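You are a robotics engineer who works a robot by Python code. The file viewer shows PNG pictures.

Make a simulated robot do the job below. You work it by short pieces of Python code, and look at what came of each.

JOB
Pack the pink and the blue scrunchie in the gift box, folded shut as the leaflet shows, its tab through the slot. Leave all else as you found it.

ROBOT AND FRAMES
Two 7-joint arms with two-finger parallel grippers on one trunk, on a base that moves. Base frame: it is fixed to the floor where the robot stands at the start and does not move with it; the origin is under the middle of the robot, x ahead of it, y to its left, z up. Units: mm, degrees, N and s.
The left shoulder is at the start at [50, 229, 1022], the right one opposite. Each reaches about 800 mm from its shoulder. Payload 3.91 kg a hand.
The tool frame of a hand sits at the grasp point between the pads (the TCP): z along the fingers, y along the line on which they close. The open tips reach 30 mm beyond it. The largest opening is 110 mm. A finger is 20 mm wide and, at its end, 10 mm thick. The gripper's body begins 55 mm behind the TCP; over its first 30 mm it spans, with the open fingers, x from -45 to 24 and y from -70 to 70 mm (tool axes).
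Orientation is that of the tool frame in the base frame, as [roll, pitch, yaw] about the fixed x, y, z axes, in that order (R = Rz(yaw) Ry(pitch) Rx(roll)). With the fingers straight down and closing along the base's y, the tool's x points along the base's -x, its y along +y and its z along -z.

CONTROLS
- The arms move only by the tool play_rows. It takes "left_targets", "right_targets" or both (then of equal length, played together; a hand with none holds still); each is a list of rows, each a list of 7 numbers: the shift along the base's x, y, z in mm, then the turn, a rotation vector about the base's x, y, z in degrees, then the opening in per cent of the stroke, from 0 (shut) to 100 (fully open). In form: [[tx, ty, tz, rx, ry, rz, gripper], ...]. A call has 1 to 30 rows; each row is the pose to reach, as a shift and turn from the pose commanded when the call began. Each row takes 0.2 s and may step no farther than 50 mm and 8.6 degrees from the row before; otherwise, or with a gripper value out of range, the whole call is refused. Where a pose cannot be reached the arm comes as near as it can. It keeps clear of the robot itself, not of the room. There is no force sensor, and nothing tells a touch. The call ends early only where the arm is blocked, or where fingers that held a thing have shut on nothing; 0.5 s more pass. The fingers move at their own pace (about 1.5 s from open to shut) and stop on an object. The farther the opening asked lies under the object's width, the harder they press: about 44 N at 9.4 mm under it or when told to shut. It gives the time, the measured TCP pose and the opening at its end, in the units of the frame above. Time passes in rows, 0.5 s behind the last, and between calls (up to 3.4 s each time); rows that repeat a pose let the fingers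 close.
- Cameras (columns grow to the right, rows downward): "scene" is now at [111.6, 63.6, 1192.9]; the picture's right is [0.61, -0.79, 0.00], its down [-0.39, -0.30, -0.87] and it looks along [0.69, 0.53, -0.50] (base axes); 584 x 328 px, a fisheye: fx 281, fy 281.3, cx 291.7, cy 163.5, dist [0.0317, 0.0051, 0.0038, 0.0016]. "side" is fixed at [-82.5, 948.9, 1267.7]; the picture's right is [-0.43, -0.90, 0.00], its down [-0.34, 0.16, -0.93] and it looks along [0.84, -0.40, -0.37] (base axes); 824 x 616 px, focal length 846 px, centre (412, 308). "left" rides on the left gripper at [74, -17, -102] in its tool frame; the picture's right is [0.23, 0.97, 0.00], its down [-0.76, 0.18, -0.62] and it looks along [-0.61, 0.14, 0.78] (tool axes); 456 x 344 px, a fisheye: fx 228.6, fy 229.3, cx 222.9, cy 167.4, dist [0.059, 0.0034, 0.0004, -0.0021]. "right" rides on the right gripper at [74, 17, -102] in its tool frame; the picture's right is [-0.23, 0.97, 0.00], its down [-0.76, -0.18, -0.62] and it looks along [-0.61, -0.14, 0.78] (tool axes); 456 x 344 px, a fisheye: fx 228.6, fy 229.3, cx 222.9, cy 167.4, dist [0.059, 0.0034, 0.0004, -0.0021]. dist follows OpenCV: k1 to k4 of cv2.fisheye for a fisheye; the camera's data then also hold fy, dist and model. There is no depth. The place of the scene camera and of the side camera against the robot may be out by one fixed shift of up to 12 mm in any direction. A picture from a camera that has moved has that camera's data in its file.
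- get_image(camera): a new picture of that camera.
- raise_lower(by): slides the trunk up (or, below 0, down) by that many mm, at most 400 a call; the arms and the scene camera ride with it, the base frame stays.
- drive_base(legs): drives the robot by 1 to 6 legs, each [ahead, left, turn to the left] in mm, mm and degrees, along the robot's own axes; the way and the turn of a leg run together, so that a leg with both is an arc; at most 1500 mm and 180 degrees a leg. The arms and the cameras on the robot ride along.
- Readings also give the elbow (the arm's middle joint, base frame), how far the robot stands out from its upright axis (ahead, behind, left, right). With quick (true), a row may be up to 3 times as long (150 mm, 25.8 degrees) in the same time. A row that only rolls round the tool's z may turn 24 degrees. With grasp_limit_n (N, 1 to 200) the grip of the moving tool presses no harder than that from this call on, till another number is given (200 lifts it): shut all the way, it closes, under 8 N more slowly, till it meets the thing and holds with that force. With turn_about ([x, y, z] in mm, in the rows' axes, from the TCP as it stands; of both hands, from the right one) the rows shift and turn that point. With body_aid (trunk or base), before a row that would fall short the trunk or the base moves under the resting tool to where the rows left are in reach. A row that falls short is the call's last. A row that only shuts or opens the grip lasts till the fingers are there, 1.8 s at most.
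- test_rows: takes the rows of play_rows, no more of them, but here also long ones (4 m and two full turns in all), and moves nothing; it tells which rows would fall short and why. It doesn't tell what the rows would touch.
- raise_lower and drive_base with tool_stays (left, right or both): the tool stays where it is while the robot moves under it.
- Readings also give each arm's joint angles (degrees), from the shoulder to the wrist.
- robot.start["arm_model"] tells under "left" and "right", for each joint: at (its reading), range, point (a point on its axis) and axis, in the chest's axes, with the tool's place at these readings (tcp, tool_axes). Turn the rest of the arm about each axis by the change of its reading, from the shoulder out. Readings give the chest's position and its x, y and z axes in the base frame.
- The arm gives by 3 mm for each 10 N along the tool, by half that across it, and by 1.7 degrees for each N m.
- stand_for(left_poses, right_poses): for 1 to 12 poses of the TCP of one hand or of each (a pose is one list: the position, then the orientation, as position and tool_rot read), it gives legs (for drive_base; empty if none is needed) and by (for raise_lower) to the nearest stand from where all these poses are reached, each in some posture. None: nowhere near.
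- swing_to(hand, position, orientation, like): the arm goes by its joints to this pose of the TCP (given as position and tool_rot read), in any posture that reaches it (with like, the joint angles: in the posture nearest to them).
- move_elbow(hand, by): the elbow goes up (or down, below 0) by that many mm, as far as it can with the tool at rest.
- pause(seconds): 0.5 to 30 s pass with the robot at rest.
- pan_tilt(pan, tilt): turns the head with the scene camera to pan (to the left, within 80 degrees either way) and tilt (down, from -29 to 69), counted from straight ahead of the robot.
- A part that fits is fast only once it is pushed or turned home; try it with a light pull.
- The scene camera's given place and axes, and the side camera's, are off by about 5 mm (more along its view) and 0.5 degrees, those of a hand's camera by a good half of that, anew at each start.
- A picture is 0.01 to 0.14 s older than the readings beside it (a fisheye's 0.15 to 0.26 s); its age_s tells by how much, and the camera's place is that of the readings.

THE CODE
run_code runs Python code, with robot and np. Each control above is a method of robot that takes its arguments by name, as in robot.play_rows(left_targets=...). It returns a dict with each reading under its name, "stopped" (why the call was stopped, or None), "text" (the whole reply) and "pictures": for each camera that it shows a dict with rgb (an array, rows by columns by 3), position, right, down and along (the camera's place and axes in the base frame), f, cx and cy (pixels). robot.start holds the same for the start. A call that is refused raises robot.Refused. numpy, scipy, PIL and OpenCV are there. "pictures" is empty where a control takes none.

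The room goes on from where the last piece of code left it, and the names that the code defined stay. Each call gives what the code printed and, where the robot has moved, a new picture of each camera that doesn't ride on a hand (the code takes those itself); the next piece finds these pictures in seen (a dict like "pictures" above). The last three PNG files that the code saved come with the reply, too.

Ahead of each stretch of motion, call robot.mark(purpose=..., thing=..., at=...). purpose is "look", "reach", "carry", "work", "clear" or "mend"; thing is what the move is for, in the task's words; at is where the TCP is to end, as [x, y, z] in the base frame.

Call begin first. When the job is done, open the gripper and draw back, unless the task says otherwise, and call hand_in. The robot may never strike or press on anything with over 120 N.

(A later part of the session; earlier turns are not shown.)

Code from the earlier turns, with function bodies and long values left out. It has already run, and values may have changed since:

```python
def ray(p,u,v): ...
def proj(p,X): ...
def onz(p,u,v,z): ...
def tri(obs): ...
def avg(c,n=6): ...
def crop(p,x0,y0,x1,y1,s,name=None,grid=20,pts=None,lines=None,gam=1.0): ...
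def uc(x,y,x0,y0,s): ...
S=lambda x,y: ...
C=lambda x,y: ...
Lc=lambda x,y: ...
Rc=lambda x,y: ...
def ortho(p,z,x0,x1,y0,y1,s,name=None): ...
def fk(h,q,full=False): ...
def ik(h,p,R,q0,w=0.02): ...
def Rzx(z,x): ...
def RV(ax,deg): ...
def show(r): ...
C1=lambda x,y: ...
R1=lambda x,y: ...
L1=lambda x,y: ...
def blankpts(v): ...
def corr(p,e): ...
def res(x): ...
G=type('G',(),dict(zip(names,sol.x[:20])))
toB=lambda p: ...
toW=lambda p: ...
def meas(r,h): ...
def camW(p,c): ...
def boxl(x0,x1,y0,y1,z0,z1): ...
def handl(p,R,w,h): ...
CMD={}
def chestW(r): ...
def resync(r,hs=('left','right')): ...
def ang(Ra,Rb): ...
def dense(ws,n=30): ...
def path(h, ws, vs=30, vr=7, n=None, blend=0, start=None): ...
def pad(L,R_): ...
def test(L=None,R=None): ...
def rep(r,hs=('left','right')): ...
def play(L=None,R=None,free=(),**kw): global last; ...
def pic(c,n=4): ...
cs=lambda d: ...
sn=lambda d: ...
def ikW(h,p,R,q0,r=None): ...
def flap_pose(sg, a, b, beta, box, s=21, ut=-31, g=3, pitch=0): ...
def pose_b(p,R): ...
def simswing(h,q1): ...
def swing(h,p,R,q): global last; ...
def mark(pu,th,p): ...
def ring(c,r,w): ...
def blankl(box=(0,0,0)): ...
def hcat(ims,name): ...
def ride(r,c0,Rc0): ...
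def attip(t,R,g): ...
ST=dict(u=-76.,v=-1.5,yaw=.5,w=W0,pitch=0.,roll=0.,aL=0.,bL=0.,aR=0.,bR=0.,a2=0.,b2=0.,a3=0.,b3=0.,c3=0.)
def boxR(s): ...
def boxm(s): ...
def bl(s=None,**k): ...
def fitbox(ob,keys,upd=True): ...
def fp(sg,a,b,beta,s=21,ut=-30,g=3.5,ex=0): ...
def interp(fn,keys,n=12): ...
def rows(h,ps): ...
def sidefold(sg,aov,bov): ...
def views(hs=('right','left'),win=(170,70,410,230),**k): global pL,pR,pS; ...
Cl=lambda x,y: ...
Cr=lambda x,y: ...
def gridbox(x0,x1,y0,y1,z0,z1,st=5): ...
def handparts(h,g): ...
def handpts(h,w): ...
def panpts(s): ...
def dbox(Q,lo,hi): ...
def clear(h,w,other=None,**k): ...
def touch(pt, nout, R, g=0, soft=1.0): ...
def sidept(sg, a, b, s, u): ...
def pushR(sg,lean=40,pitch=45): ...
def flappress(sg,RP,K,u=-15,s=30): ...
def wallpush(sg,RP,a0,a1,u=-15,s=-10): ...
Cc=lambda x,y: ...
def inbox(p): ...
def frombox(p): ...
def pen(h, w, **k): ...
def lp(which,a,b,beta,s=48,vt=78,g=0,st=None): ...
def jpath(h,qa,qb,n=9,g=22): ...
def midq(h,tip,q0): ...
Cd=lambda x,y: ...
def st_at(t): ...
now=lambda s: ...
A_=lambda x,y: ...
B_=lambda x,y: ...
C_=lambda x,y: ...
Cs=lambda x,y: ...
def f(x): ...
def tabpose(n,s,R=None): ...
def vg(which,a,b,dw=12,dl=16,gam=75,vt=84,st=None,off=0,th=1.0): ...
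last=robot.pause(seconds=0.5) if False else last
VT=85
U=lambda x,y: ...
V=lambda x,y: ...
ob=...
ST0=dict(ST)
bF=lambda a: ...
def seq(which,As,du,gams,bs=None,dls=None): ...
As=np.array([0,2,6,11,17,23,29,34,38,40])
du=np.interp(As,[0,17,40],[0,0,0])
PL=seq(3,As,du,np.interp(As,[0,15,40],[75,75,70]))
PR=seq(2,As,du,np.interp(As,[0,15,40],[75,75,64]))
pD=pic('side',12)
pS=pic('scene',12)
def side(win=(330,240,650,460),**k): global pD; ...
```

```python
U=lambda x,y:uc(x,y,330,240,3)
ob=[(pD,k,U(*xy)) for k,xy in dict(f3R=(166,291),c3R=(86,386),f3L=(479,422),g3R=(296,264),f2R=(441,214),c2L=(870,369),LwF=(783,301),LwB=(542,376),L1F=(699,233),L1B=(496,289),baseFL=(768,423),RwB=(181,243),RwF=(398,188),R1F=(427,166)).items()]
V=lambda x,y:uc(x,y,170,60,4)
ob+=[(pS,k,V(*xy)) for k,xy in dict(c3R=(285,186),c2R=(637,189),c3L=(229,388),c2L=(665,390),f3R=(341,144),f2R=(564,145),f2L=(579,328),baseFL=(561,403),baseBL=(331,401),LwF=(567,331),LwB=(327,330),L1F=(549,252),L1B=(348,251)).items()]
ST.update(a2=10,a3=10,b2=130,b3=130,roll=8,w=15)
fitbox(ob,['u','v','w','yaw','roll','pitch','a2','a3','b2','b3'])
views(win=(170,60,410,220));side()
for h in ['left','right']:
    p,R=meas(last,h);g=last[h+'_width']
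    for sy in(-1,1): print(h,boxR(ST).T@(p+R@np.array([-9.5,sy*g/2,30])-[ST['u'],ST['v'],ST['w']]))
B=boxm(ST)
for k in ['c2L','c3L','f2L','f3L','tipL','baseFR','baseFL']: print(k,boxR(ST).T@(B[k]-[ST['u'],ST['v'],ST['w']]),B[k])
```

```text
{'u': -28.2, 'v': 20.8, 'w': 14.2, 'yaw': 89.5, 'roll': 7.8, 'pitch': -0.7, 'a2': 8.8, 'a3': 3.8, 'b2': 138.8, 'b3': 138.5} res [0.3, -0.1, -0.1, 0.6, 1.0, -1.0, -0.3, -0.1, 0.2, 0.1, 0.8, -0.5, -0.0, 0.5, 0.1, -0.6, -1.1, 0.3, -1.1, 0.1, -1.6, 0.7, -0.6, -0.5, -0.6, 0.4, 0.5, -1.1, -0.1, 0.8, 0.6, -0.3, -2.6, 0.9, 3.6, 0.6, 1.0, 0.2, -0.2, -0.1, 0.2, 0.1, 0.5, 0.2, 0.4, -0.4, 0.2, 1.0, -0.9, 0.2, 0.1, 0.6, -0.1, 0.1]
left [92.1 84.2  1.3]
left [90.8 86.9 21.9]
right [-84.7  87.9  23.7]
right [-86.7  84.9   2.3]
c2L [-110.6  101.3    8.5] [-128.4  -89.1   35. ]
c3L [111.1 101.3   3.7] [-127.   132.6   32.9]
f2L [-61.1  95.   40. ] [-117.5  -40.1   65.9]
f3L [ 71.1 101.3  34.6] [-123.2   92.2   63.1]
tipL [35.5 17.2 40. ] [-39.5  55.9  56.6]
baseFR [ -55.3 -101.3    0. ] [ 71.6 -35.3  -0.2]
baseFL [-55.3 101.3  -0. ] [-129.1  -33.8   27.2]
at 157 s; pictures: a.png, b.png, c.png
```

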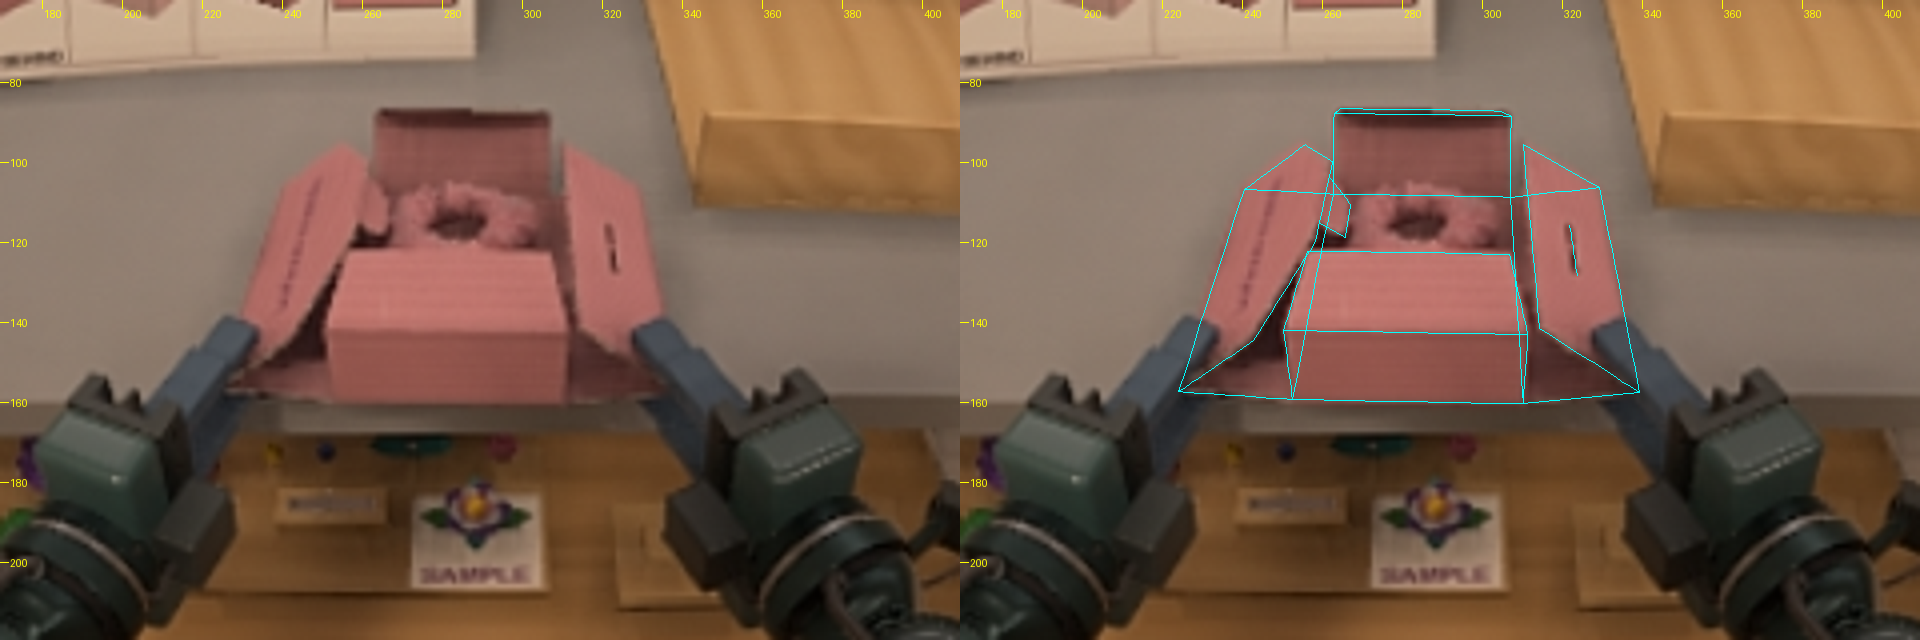

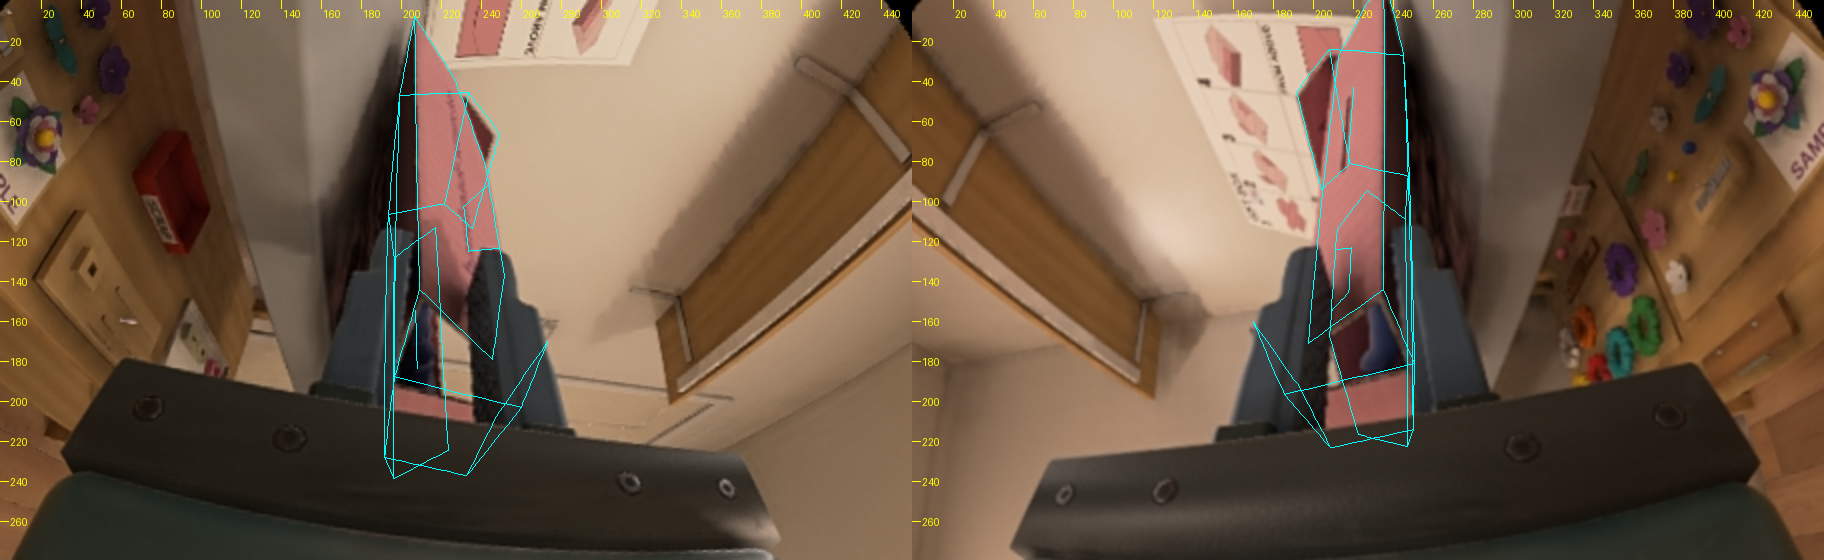

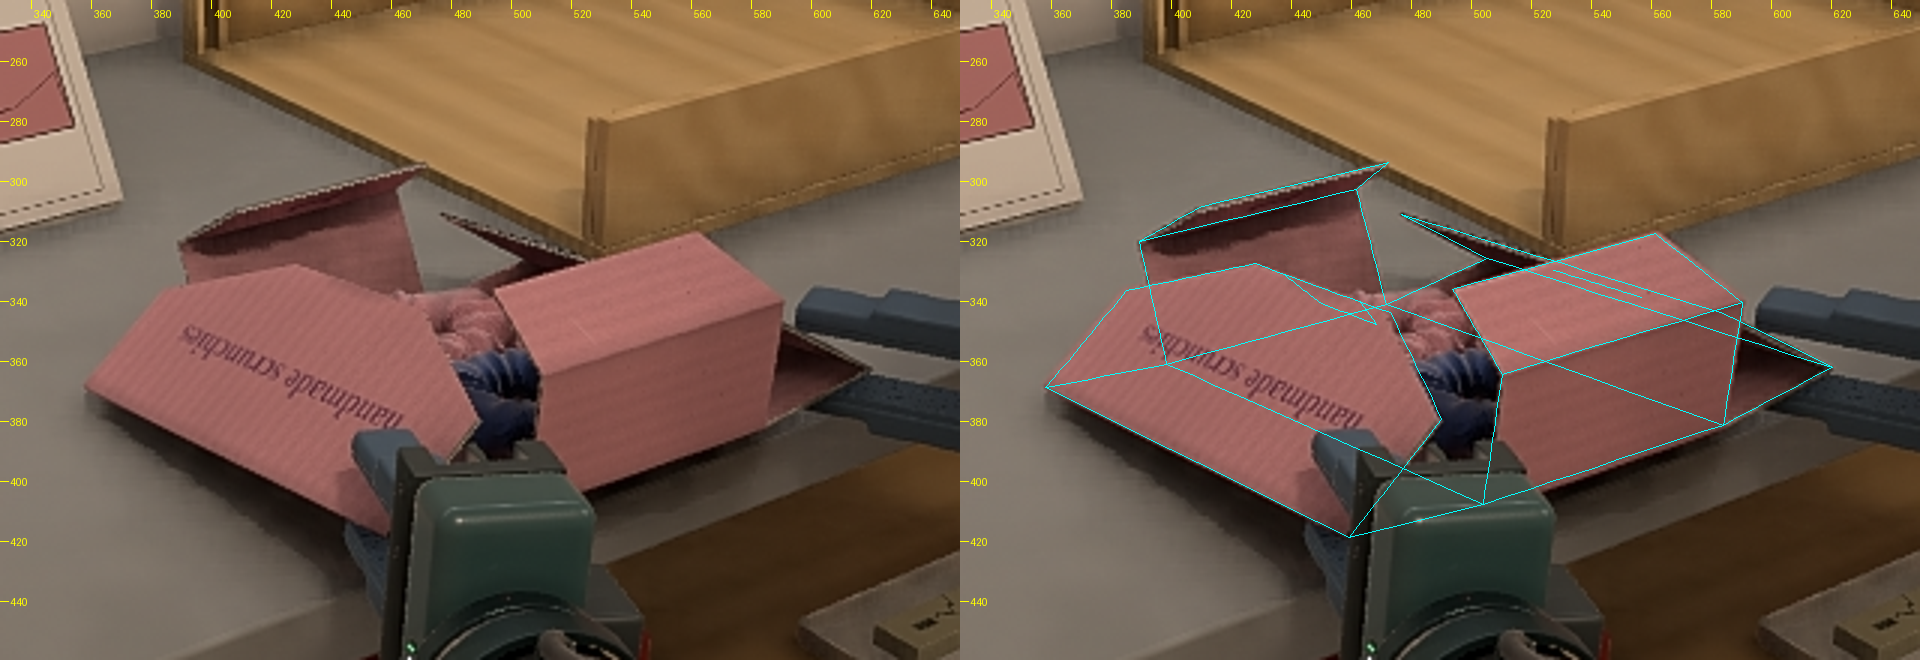

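```python
VC=22.0
def hp(h,x,z,an=90,gam=75,u=-111.5,g=0,vc=None):
    sg=1 if h=='left' else -1;vc=VC if vc is None else vc
    o=np.array([0,sg*sn(an),-cs(an)]);A=np.array([1.,0,0])
    R=Rzx(sn(gam)*A-cs(gam)*o,cs(gam)*A+sn(gam)*o)
    return [np.array([u,vc+sg*x,z])-30*R[:,2]+9.5*R[:,0],R,g]
def cur(h,m=True):
    p,R=meas(last,h) if m else CMD[h][:2];sg=1 if h=='left' else -1
    c=p+30*R[:,2]-9.5*R[:,0];y=R[:,1]*sg
    return dict(x=round(sg*(c[1]-VC),1),z=round(c[2],1),u=round(c[0],1),an=round(np.degrees(np.arctan2(y[2],sg*y[1])),1),gam=round(np.degrees(np.arcsin(R[0,2])),1),g=last[h+'_width'])
for h in['left','right']:print(cur(h),cur(h,False))
T=[(93,35,91,0,-111.5,21.7),(100,24,91,.35,-111.5,21.7),(105,13.5,91,.7,-111.5,21.7),(111,10.5,92,.9,-111.5,21.7),(116.5,10,93,1,-111.5,21.7),(118,8.5,95,1,-111.5,12),(118,6,97,1,-111.5,0),(117,4.5,98,1,-111.5,0),
   (114.5,4,98,1,-111.5,0),(112.3,4,98,1,-111.5,0),(111,6.5,98,1,-111.5,0),(110.2,14,97,1,-111.5,0),(109,24,95,1,-111,0),(106.5,34,93,1,-106,0),(103,42,91,1,-97,0),(99,48,90,1,-87,0),(95,51.5,90,1,-79,0),(92.7,52.5,90,1,-76,0)]
PL=[hp('left',x,z,an,70+5*t,u,g) for x,z,an,t,u,g in T];PR=[hp('right',x,z,an,64+11*t,u,g) for x,z,an,t,u,g in T]
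for l,r in zip(PL,PR): print(l[0],clear('left',l,other=r).split('; ')[4],'|',r[0],clear('right',r,other=l).split('; ')[4:])
test(L=PL,R=PR)
```

```text
{'x': np.float64(90.7), 'z': np.float64(38.4), 'u': np.float64(-110.5), 'an': np.float64(94.4), 'gam': np.float64(69.7), 'g': 20.9} {'x': np.float64(90.2), 'z': np.float64(39.0), 'u': np.float64(-110.8), 'an': np.float64(94.5), 'gam': np.float64(69.7), 'g': 20.9}
{'x': np.float64(86.5), 'z': np.float64(37.7), 'u': np.float64(-112.9), 'an': np.float64(94.6), 'gam': np.float64(64.5), 'g': 21.7} {'x': np.float64(87.4), 'z': np.float64(39.0), 'u': np.float64(-111.8), 'an': np.float64(94.5), 'gam': np.float64(64.3), 'g': 21.7}
[-136.4  134.2   35.3] table 16 | [-134.3  -92.7   35.4] ['table 15', 'tray 172', 'leaflet 360', 'hands 184']
[-137.   140.4   24.3] table 7 | [-135.7  -98.1   24.4] ['table 6', 'tray 172', 'leaflet 363', 'hands 198']
[-137.6  144.6   13.8] table 7 | [-137.  -101.4   13.8] ['table 6', 'tray 172', 'leaflet 366', 'hands 199']
[-137.9  150.2   11.1] table 7 | [-137.7 -106.4   11.1] ['table 7', 'tray 172', 'leaflet 368', 'hands 204']
[-138.   155.4   10.9] table 7 | [-138.  -111.4   10.9] ['table 7', 'tray 172', 'leaflet 369', 'hands 212']
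[-138.   156.9   10. ] table 7 | [-138.  -112.9   10. ] ['table 7', 'tray 172', 'leaflet 370', 'hands 213']
[-138.   156.8    8.1] table 7 | [-138.  -112.8    8.1] ['table 7', 'tray 172', 'leaflet 370', 'hands 212']
[-138.   155.8    6.9] table 7 | [-138.  -111.8    6.9] ['table 7', 'tray 172', 'leaflet 369', 'hands 209']
[-138.   153.3    6.4] table 7 | [-138.  -109.3    6.4] ['table 7', 'tray 172', 'leaflet 369', 'hands 204']
[-138.   151.1    6.4] table 7 | [-138.  -107.1    6.4] ['table 7', 'tray 172', 'leaflet 368', 'hands 200']
[-138.   149.8    8.9] table 7 | [-138.  -105.8    8.9] ['table 7', 'tray 172', 'leaflet 368', 'hands 197']
[-138.   149.    16.1] table 10 | [-138.  -105.    16.1] ['table 10', 'tray 172', 'leaflet 368', 'hands 196']
[-137.5  147.9   25.5] table 17 | [-137.5 -103.9   25.5] ['table 17', 'tray 172', 'leaflet 367', 'hands 195']
[-132.5  145.4   34.9] table 25 | [-132.5 -101.4   34.9] ['table 25', 'tray 167', 'leaflet 361', 'hands 192']
[-123.5  141.9   42.3] table 32 | [-123.5  -97.9   42.3] ['table 32', 'tray 159', 'leaflet 352', 'hands 186']
[-113.5  137.9   48. ] table 34 | [-113.5  -93.9   48. ] ['table 34', 'tray 150', 'leaflet 341', 'hands 179']
[-105.5  133.9   51.5] table 36 | [-105.5  -89.9   51.5] ['table 36', 'tray 143', 'leaflet 333', 'hands 171']
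[-102.5  131.6   52.5] table 38 | [-102.5  -87.6   52.5] ['table 38', 'tray 141', 'leaflet 329', 'hands 167']
every row is in reach
at 157 s; pictures: scene, side
```

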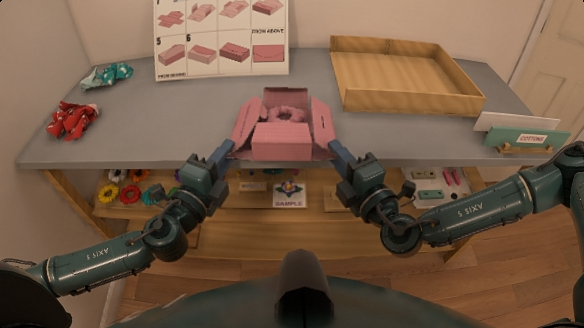

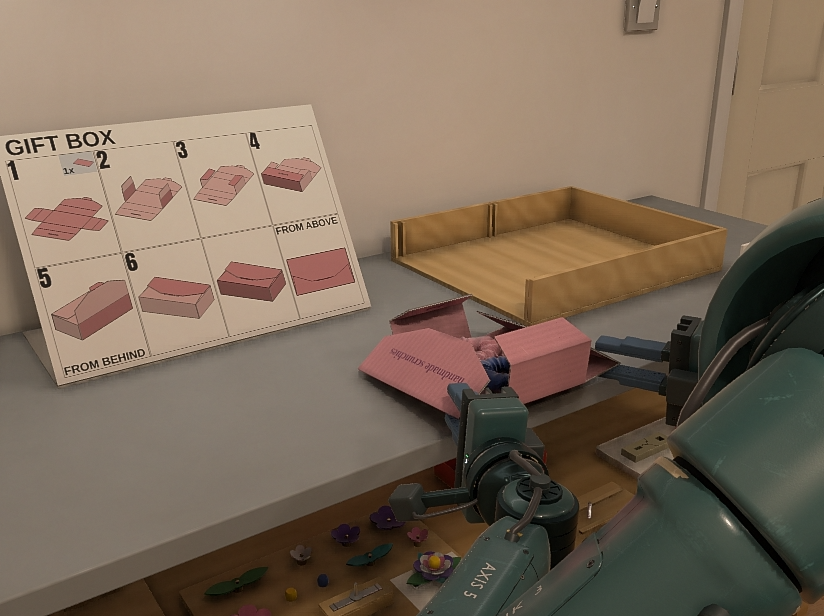

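```python
mark('mend','gift box front and back flaps',PR[7][0])
play(L=PL[:8],R=PR[:8])
ST.update(ST0);ST.update(c3=85,w=.7,v=22)
views(win=(170,60,410,220));side()
for h in['left','right']:print(cur(h))
```

```text
left at [-136.2  156.3    6.8] err [ 1.8  0.5 -0.1] rot err [-0.8 -0.8  0.4] w 3.5 q [ 16.  49. -58. 118. -58. -44.   2.]
  right at [-138.7 -109.7    5.7] err [-0.7  2.1 -1.2] rot err [-0.   0.1  0.1] w 0.0 q [  69.   39. -122.  117.  -44.  -79.   22.]
  t 158.7 chest [111.5, 390.2, 1093.6] stopped None
{'x': np.float64(117.7), 'z': np.float64(5.0), 'u': np.float64(-109.6), 'an': np.float64(97.2), 'gam': np.float64(75.4), 'g': 3.5}
{'x': np.float64(114.9), 'z': np.float64(3.3), 'u': np.float64(-112.2), 'an': np.float64(98.0), 'gam': np.float64(74.9), 'g': 0.0}
at 160 s; pictures: scene, side, a.png, b.png, c.png
```

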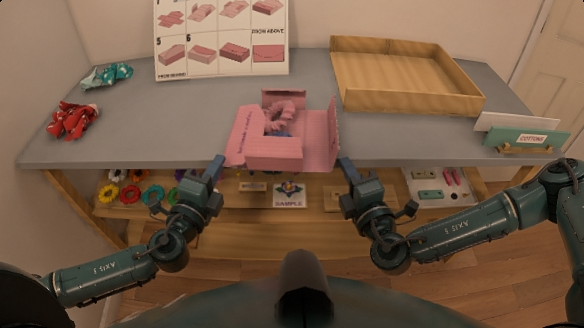

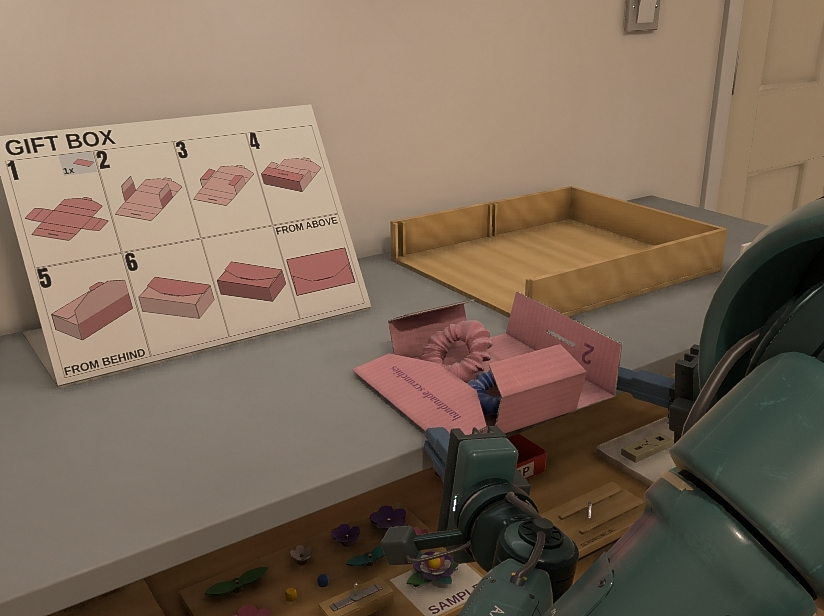

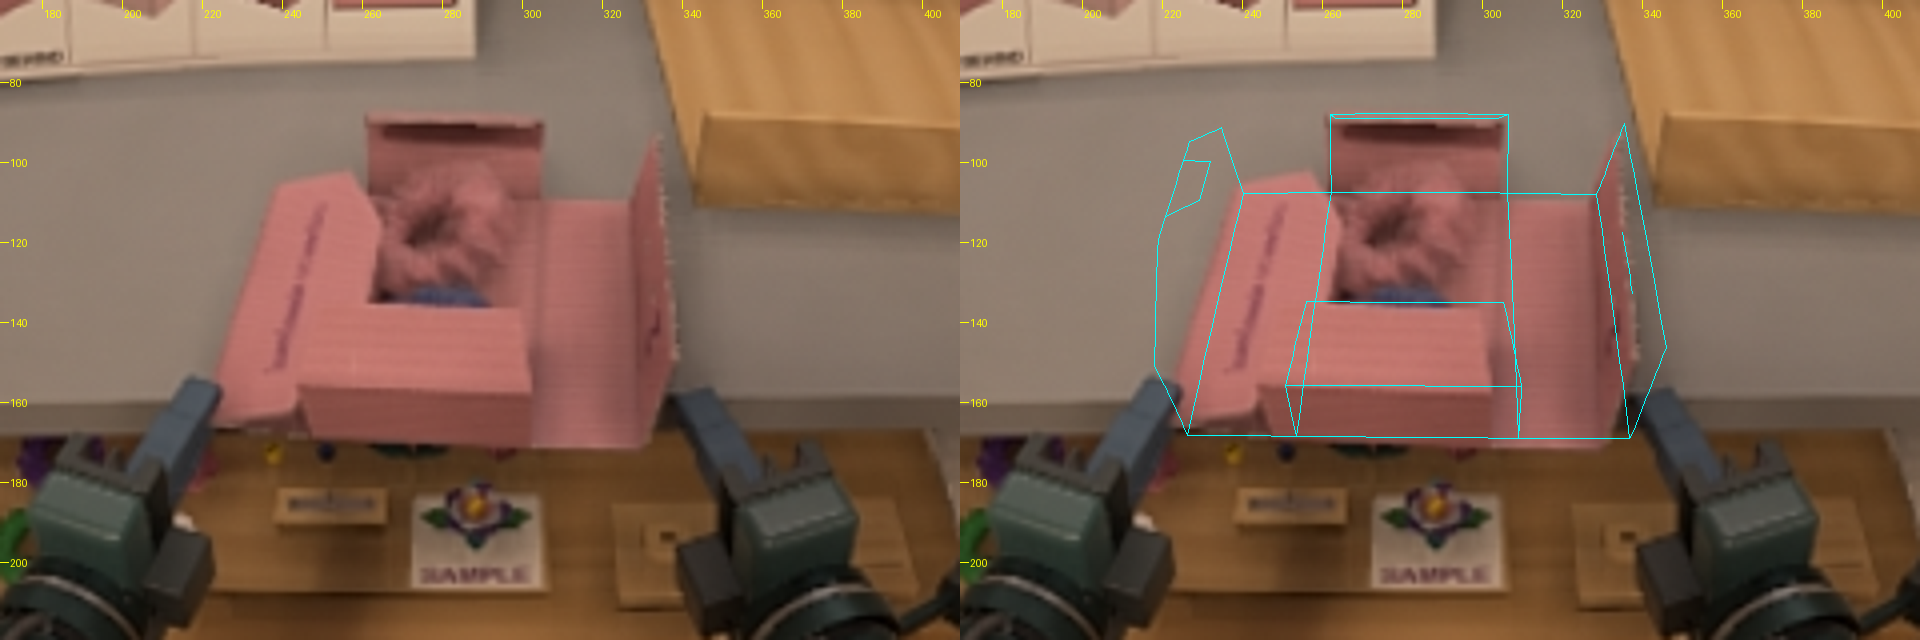

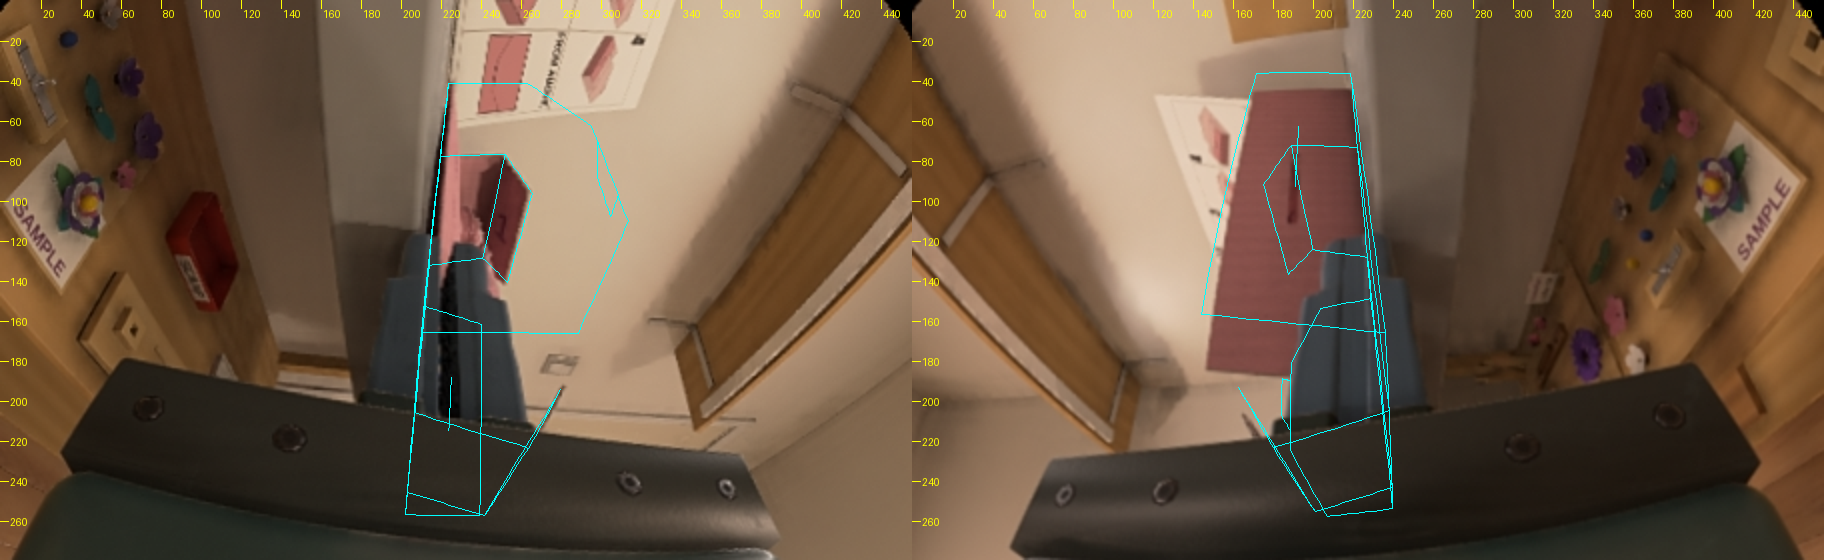

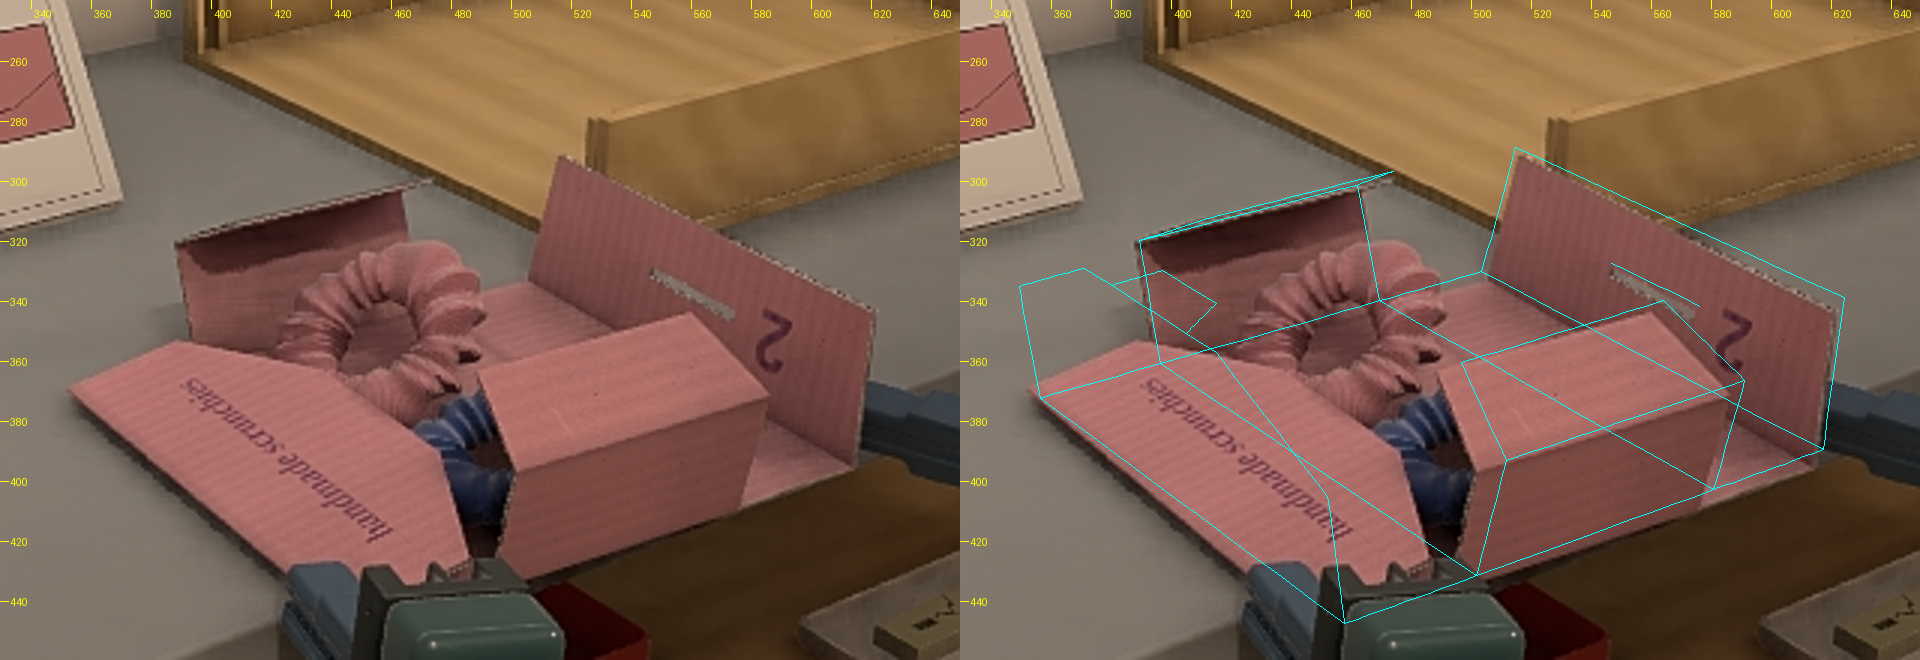

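```python
U=lambda x,y:uc(x,y,330,240,3)
ob=[(pD,k,U(*xy)) for k,xy in dict(f3R=(177,341),c3R=(69,391),f3L=(472,566),g3L=(442,454),f2R=(560,156),f2L=(875,313),c2L=(855,466),c2R=(528,280),LwF=(768,394),LwB=(519,471),L1F=(692,313),L1B=(478,375),baseFL=(738,509),RwB=(175,243),R1F=(432,181),slotR=(650,273),slotL=(735,316)).items()]
V=lambda x,y:uc(x,y,170,60,4)
ob+=[(pS,k,V(*xy)) for k,xy in dict(c3R=(277,187),c2R=(630,201),c2L=(646,447),f3R=(351,172),f2R=(657,137),f2L=(678,357),baseFL=(531,444),LwF=(531,390),LwB=(298,383),L1F=(520,309)).items()]
ST.update(b3=160)
fitbox(ob,['u','v','w','yaw','roll','pitch','a2','a3','b2','b3'])
views(win=(170,60,410,220))
pD=pic('side',8);hcat([crop(pD,400,300,530,420,7),crop(pS,250,90,310,146,15)],'c.png')
for h in ['left','right']:
    p,R=meas(last,h);g=last[h+'_width']
    for sy in(-1,1): print(h,boxR(ST).T@(p+R@np.array([-9.5,sy*g/2,30])-[ST['u'],ST['v'],ST['w']]))
B=boxm(ST)
for k in ['c2L','c3L','f2L','f3L','tipL','tipR','baseFR','baseFL']: print(k,boxR(ST).T@(B[k]-[ST['u'],ST['v'],ST['w']]),B[k])
```

```text
{'u': -29.3, 'v': 30.7, 'w': 0.6, 'yaw': 87.1, 'roll': -0.0, 'pitch': -0.5, 'a2': 1.5, 'a3': 1.6, 'b2': 78.9, 'b3': 166.5} res [0.5, 0.4, -0.0, 0.8, 0.5, -1.8, 1.3, 0.2, -0.3, -0.4, 0.2, -0.1, -0.5, 0.1, -0.7, -0.3, 0.1, 0.9, -0.8, -0.0, -1.1, 0.4, -0.5, -1.2, -0.2, -0.7, -0.2, -0.3, 0.1, -0.9, 0.0, -0.0, -0.2, 0.7, 0.1, 0.5, 0.3, 0.2, -0.2, 0.8, 0.6, 1.3, -0.0, -1.6, 0.3, 0.6, 0.2, 0.8, 0.5, 1.5, -0.3, 0.6, -0.2, 0.5]
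left [105.1  85.6   1.8]
left [104.7  85.6   5.3]
right [-127.5   76.6    3.7]
right [-127.5   76.6    3.7]
c2L [-111.2  101.3    1.5] [-136.   -75.4    1.1]
c3L [111.2 101.3   1.6] [-124.9  146.8    3.1]
f2L [-121.    95.    59.3] [-130.3  -85.9   58.8]
f3L [ 61.7 101.3  12. ] [-127.4   97.3   13.1]
tipL [27.3 17.2  1.4] [-45.1  58.8   2.2]
tipR [ 27.3 -17.2   1.4] [-10.8  57.1   2.2]
baseFR [ -55.3 -101.3    0. ] [ 69.1 -29.6   0.2]
baseFL [-55.3 101.3   0. ] [-133.2  -19.5    0.1]
at 160 s; pictures: a.png, b.png, c.png
```

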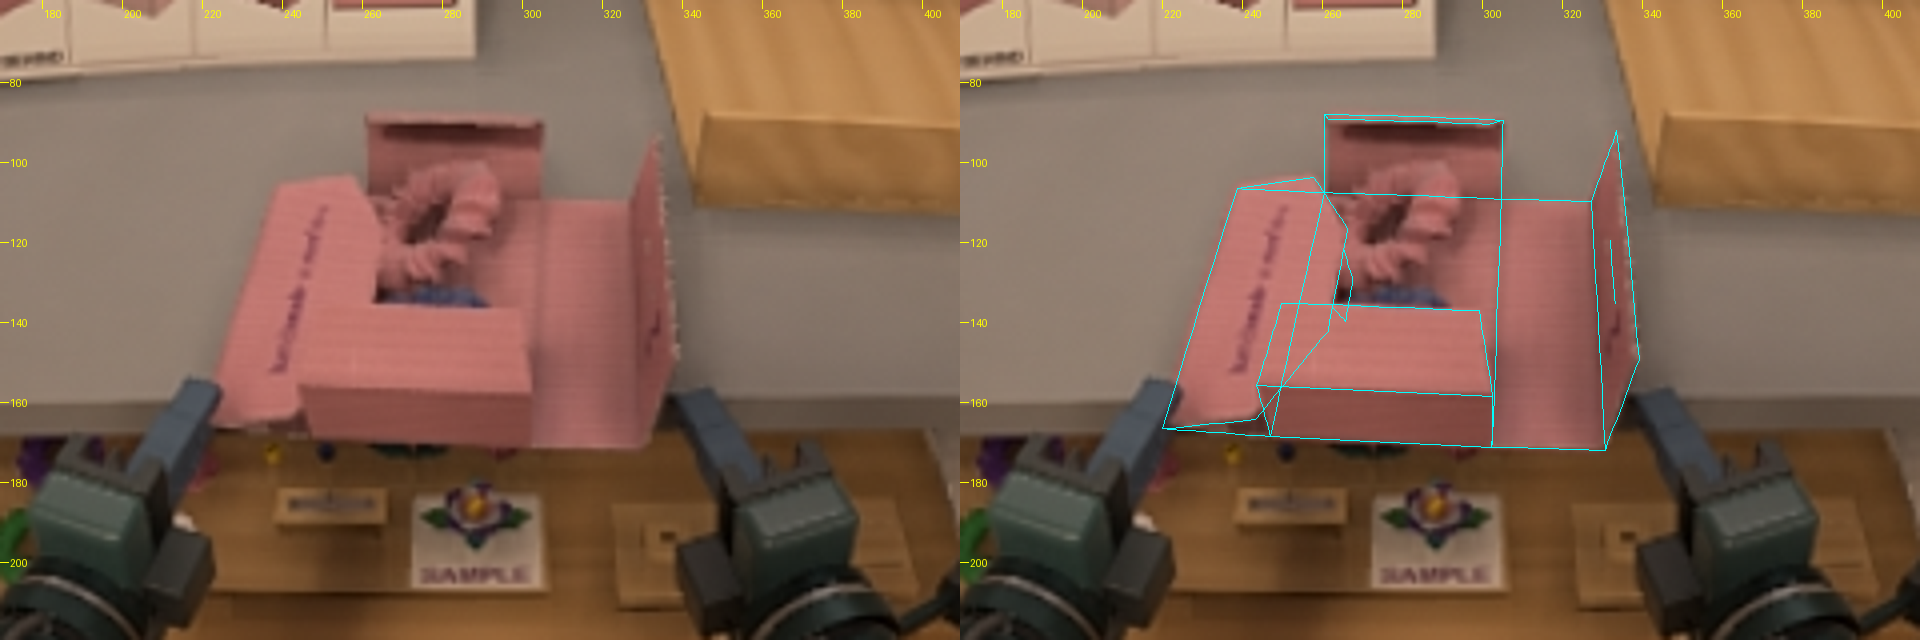

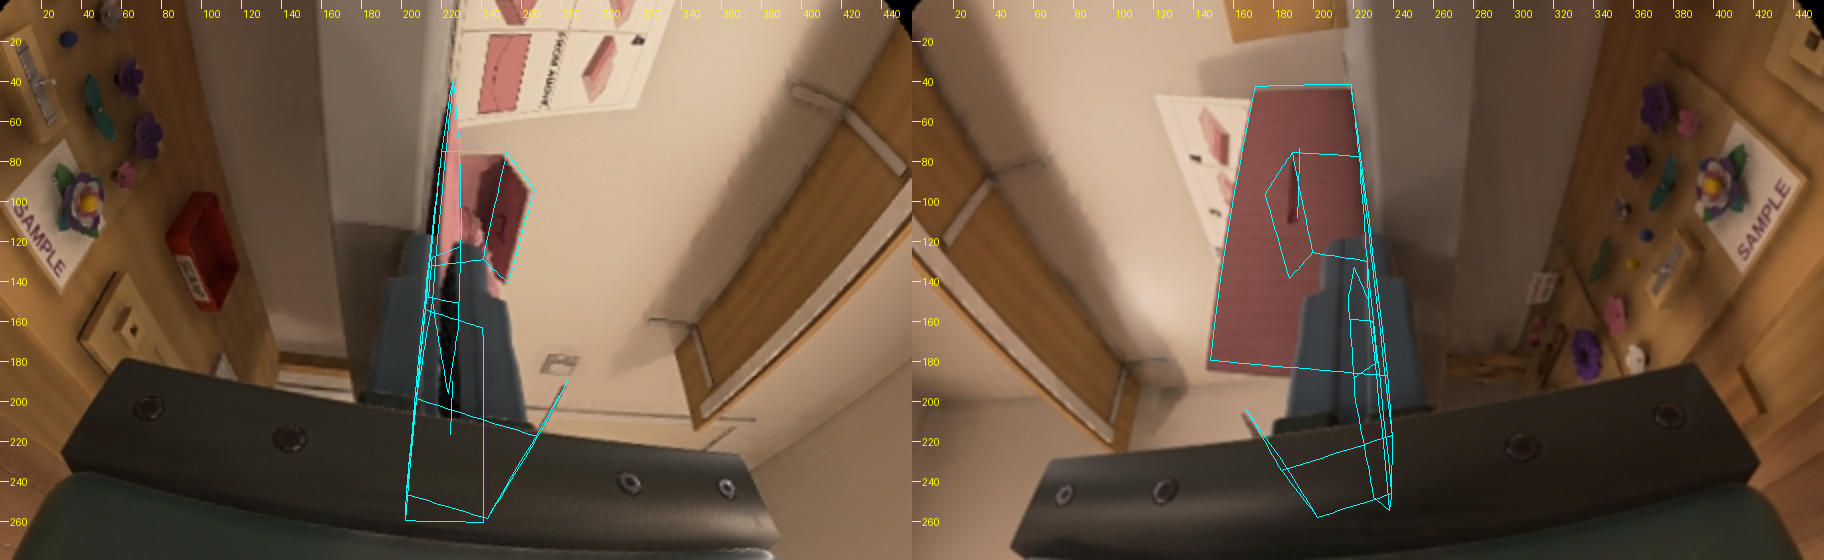

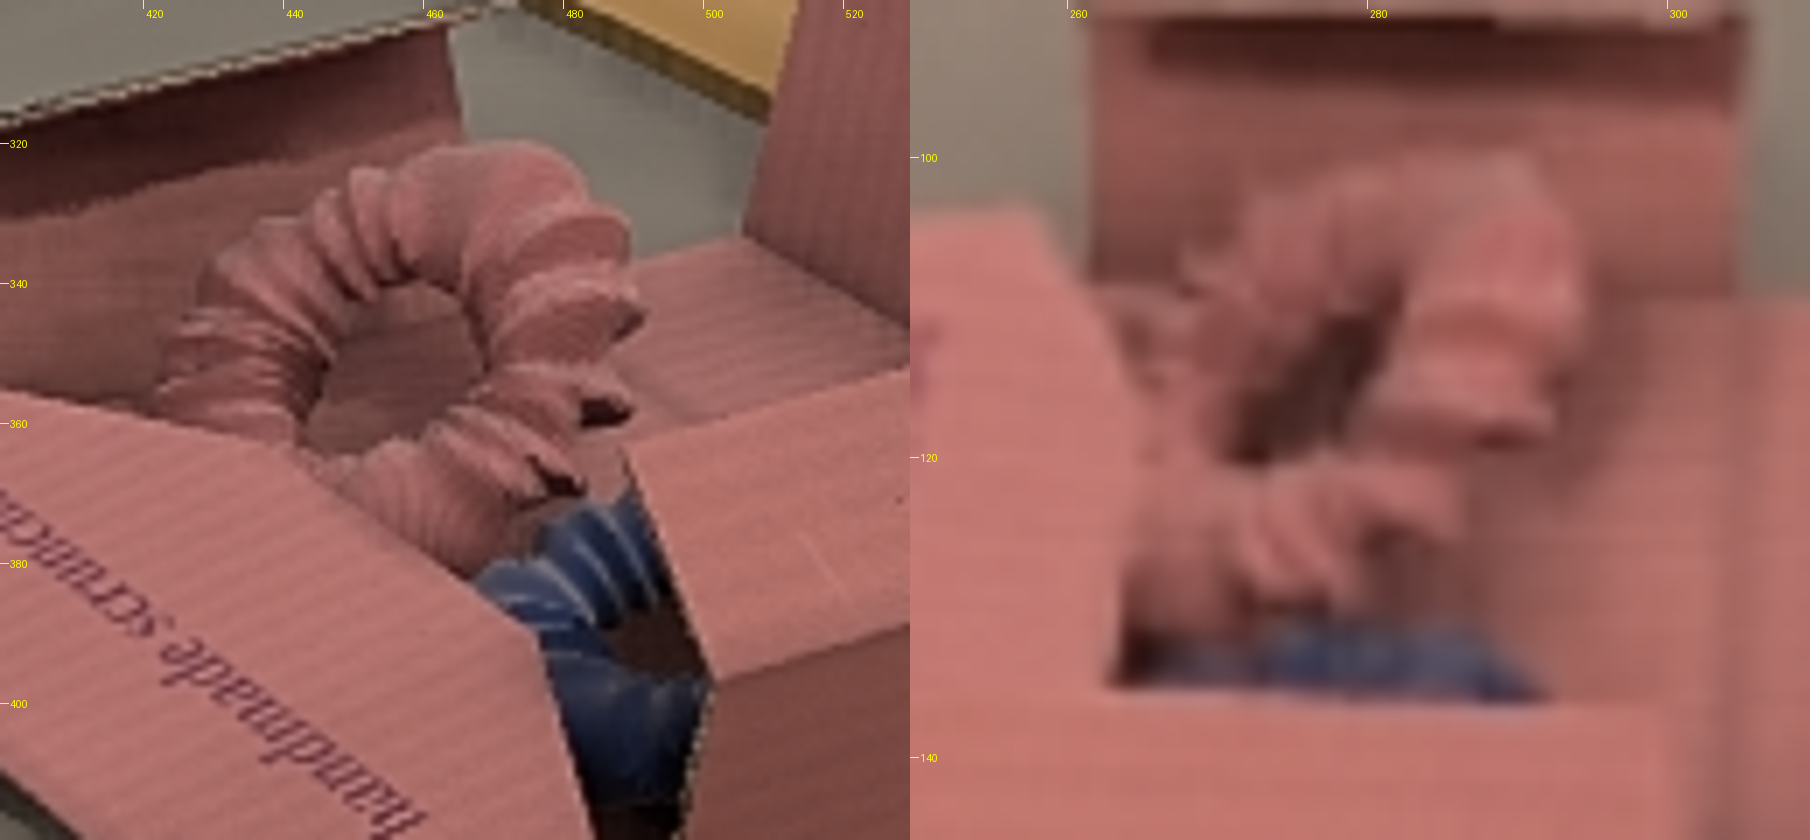

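```python
PL=[hp('left',x,zl+g/2,an,75,-111.5,g) for x,zl,g,an in[(117.3,2.8,8,97),(117.5,2.3,13,96),(118,1.3,18,95),(119,0,23,94),(120,-1.5,25,94)]]
mark('mend','gift box back flap',PL[-1][0])
play(L=PL)
ST.update(ST0);ST.update(c3=85,w=.7,v=24)
views(win=(170,60,410,220));side()
for h in['left','right']:print(cur(h))
```

```text
left at [-137.   159.7   10.7] err [ 1.1  0.8 -1.5] rot err [-0.1 -0.  -0.1] w 25.7 q [ 15.  50. -57. 118. -58. -43.   6.]
  right at [-138.6 -109.8    5.6] err [-0.6  1.9 -1.3] rot err [-0.   0.2  0.1] w 0.0 q [  69.   39. -122.  117.  -44.  -79.   22.]
  t 161.5 chest [111.6, 390.1, 1093.6] stopped None
{'x': np.float64(120.7), 'z': np.float64(9.5), 'u': np.float64(-110.5), 'an': np.float64(93.9), 'gam': np.float64(74.9), 'g': 25.7}
{'x': np.float64(115.0), 'z': np.float64(3.1), 'u': np.float64(-112.1), 'an': np.float64(98.0), 'gam': np.float64(74.9), 'g': 0.0}
at 162 s; pictures: scene, side, a.png, b.png, c.png
```

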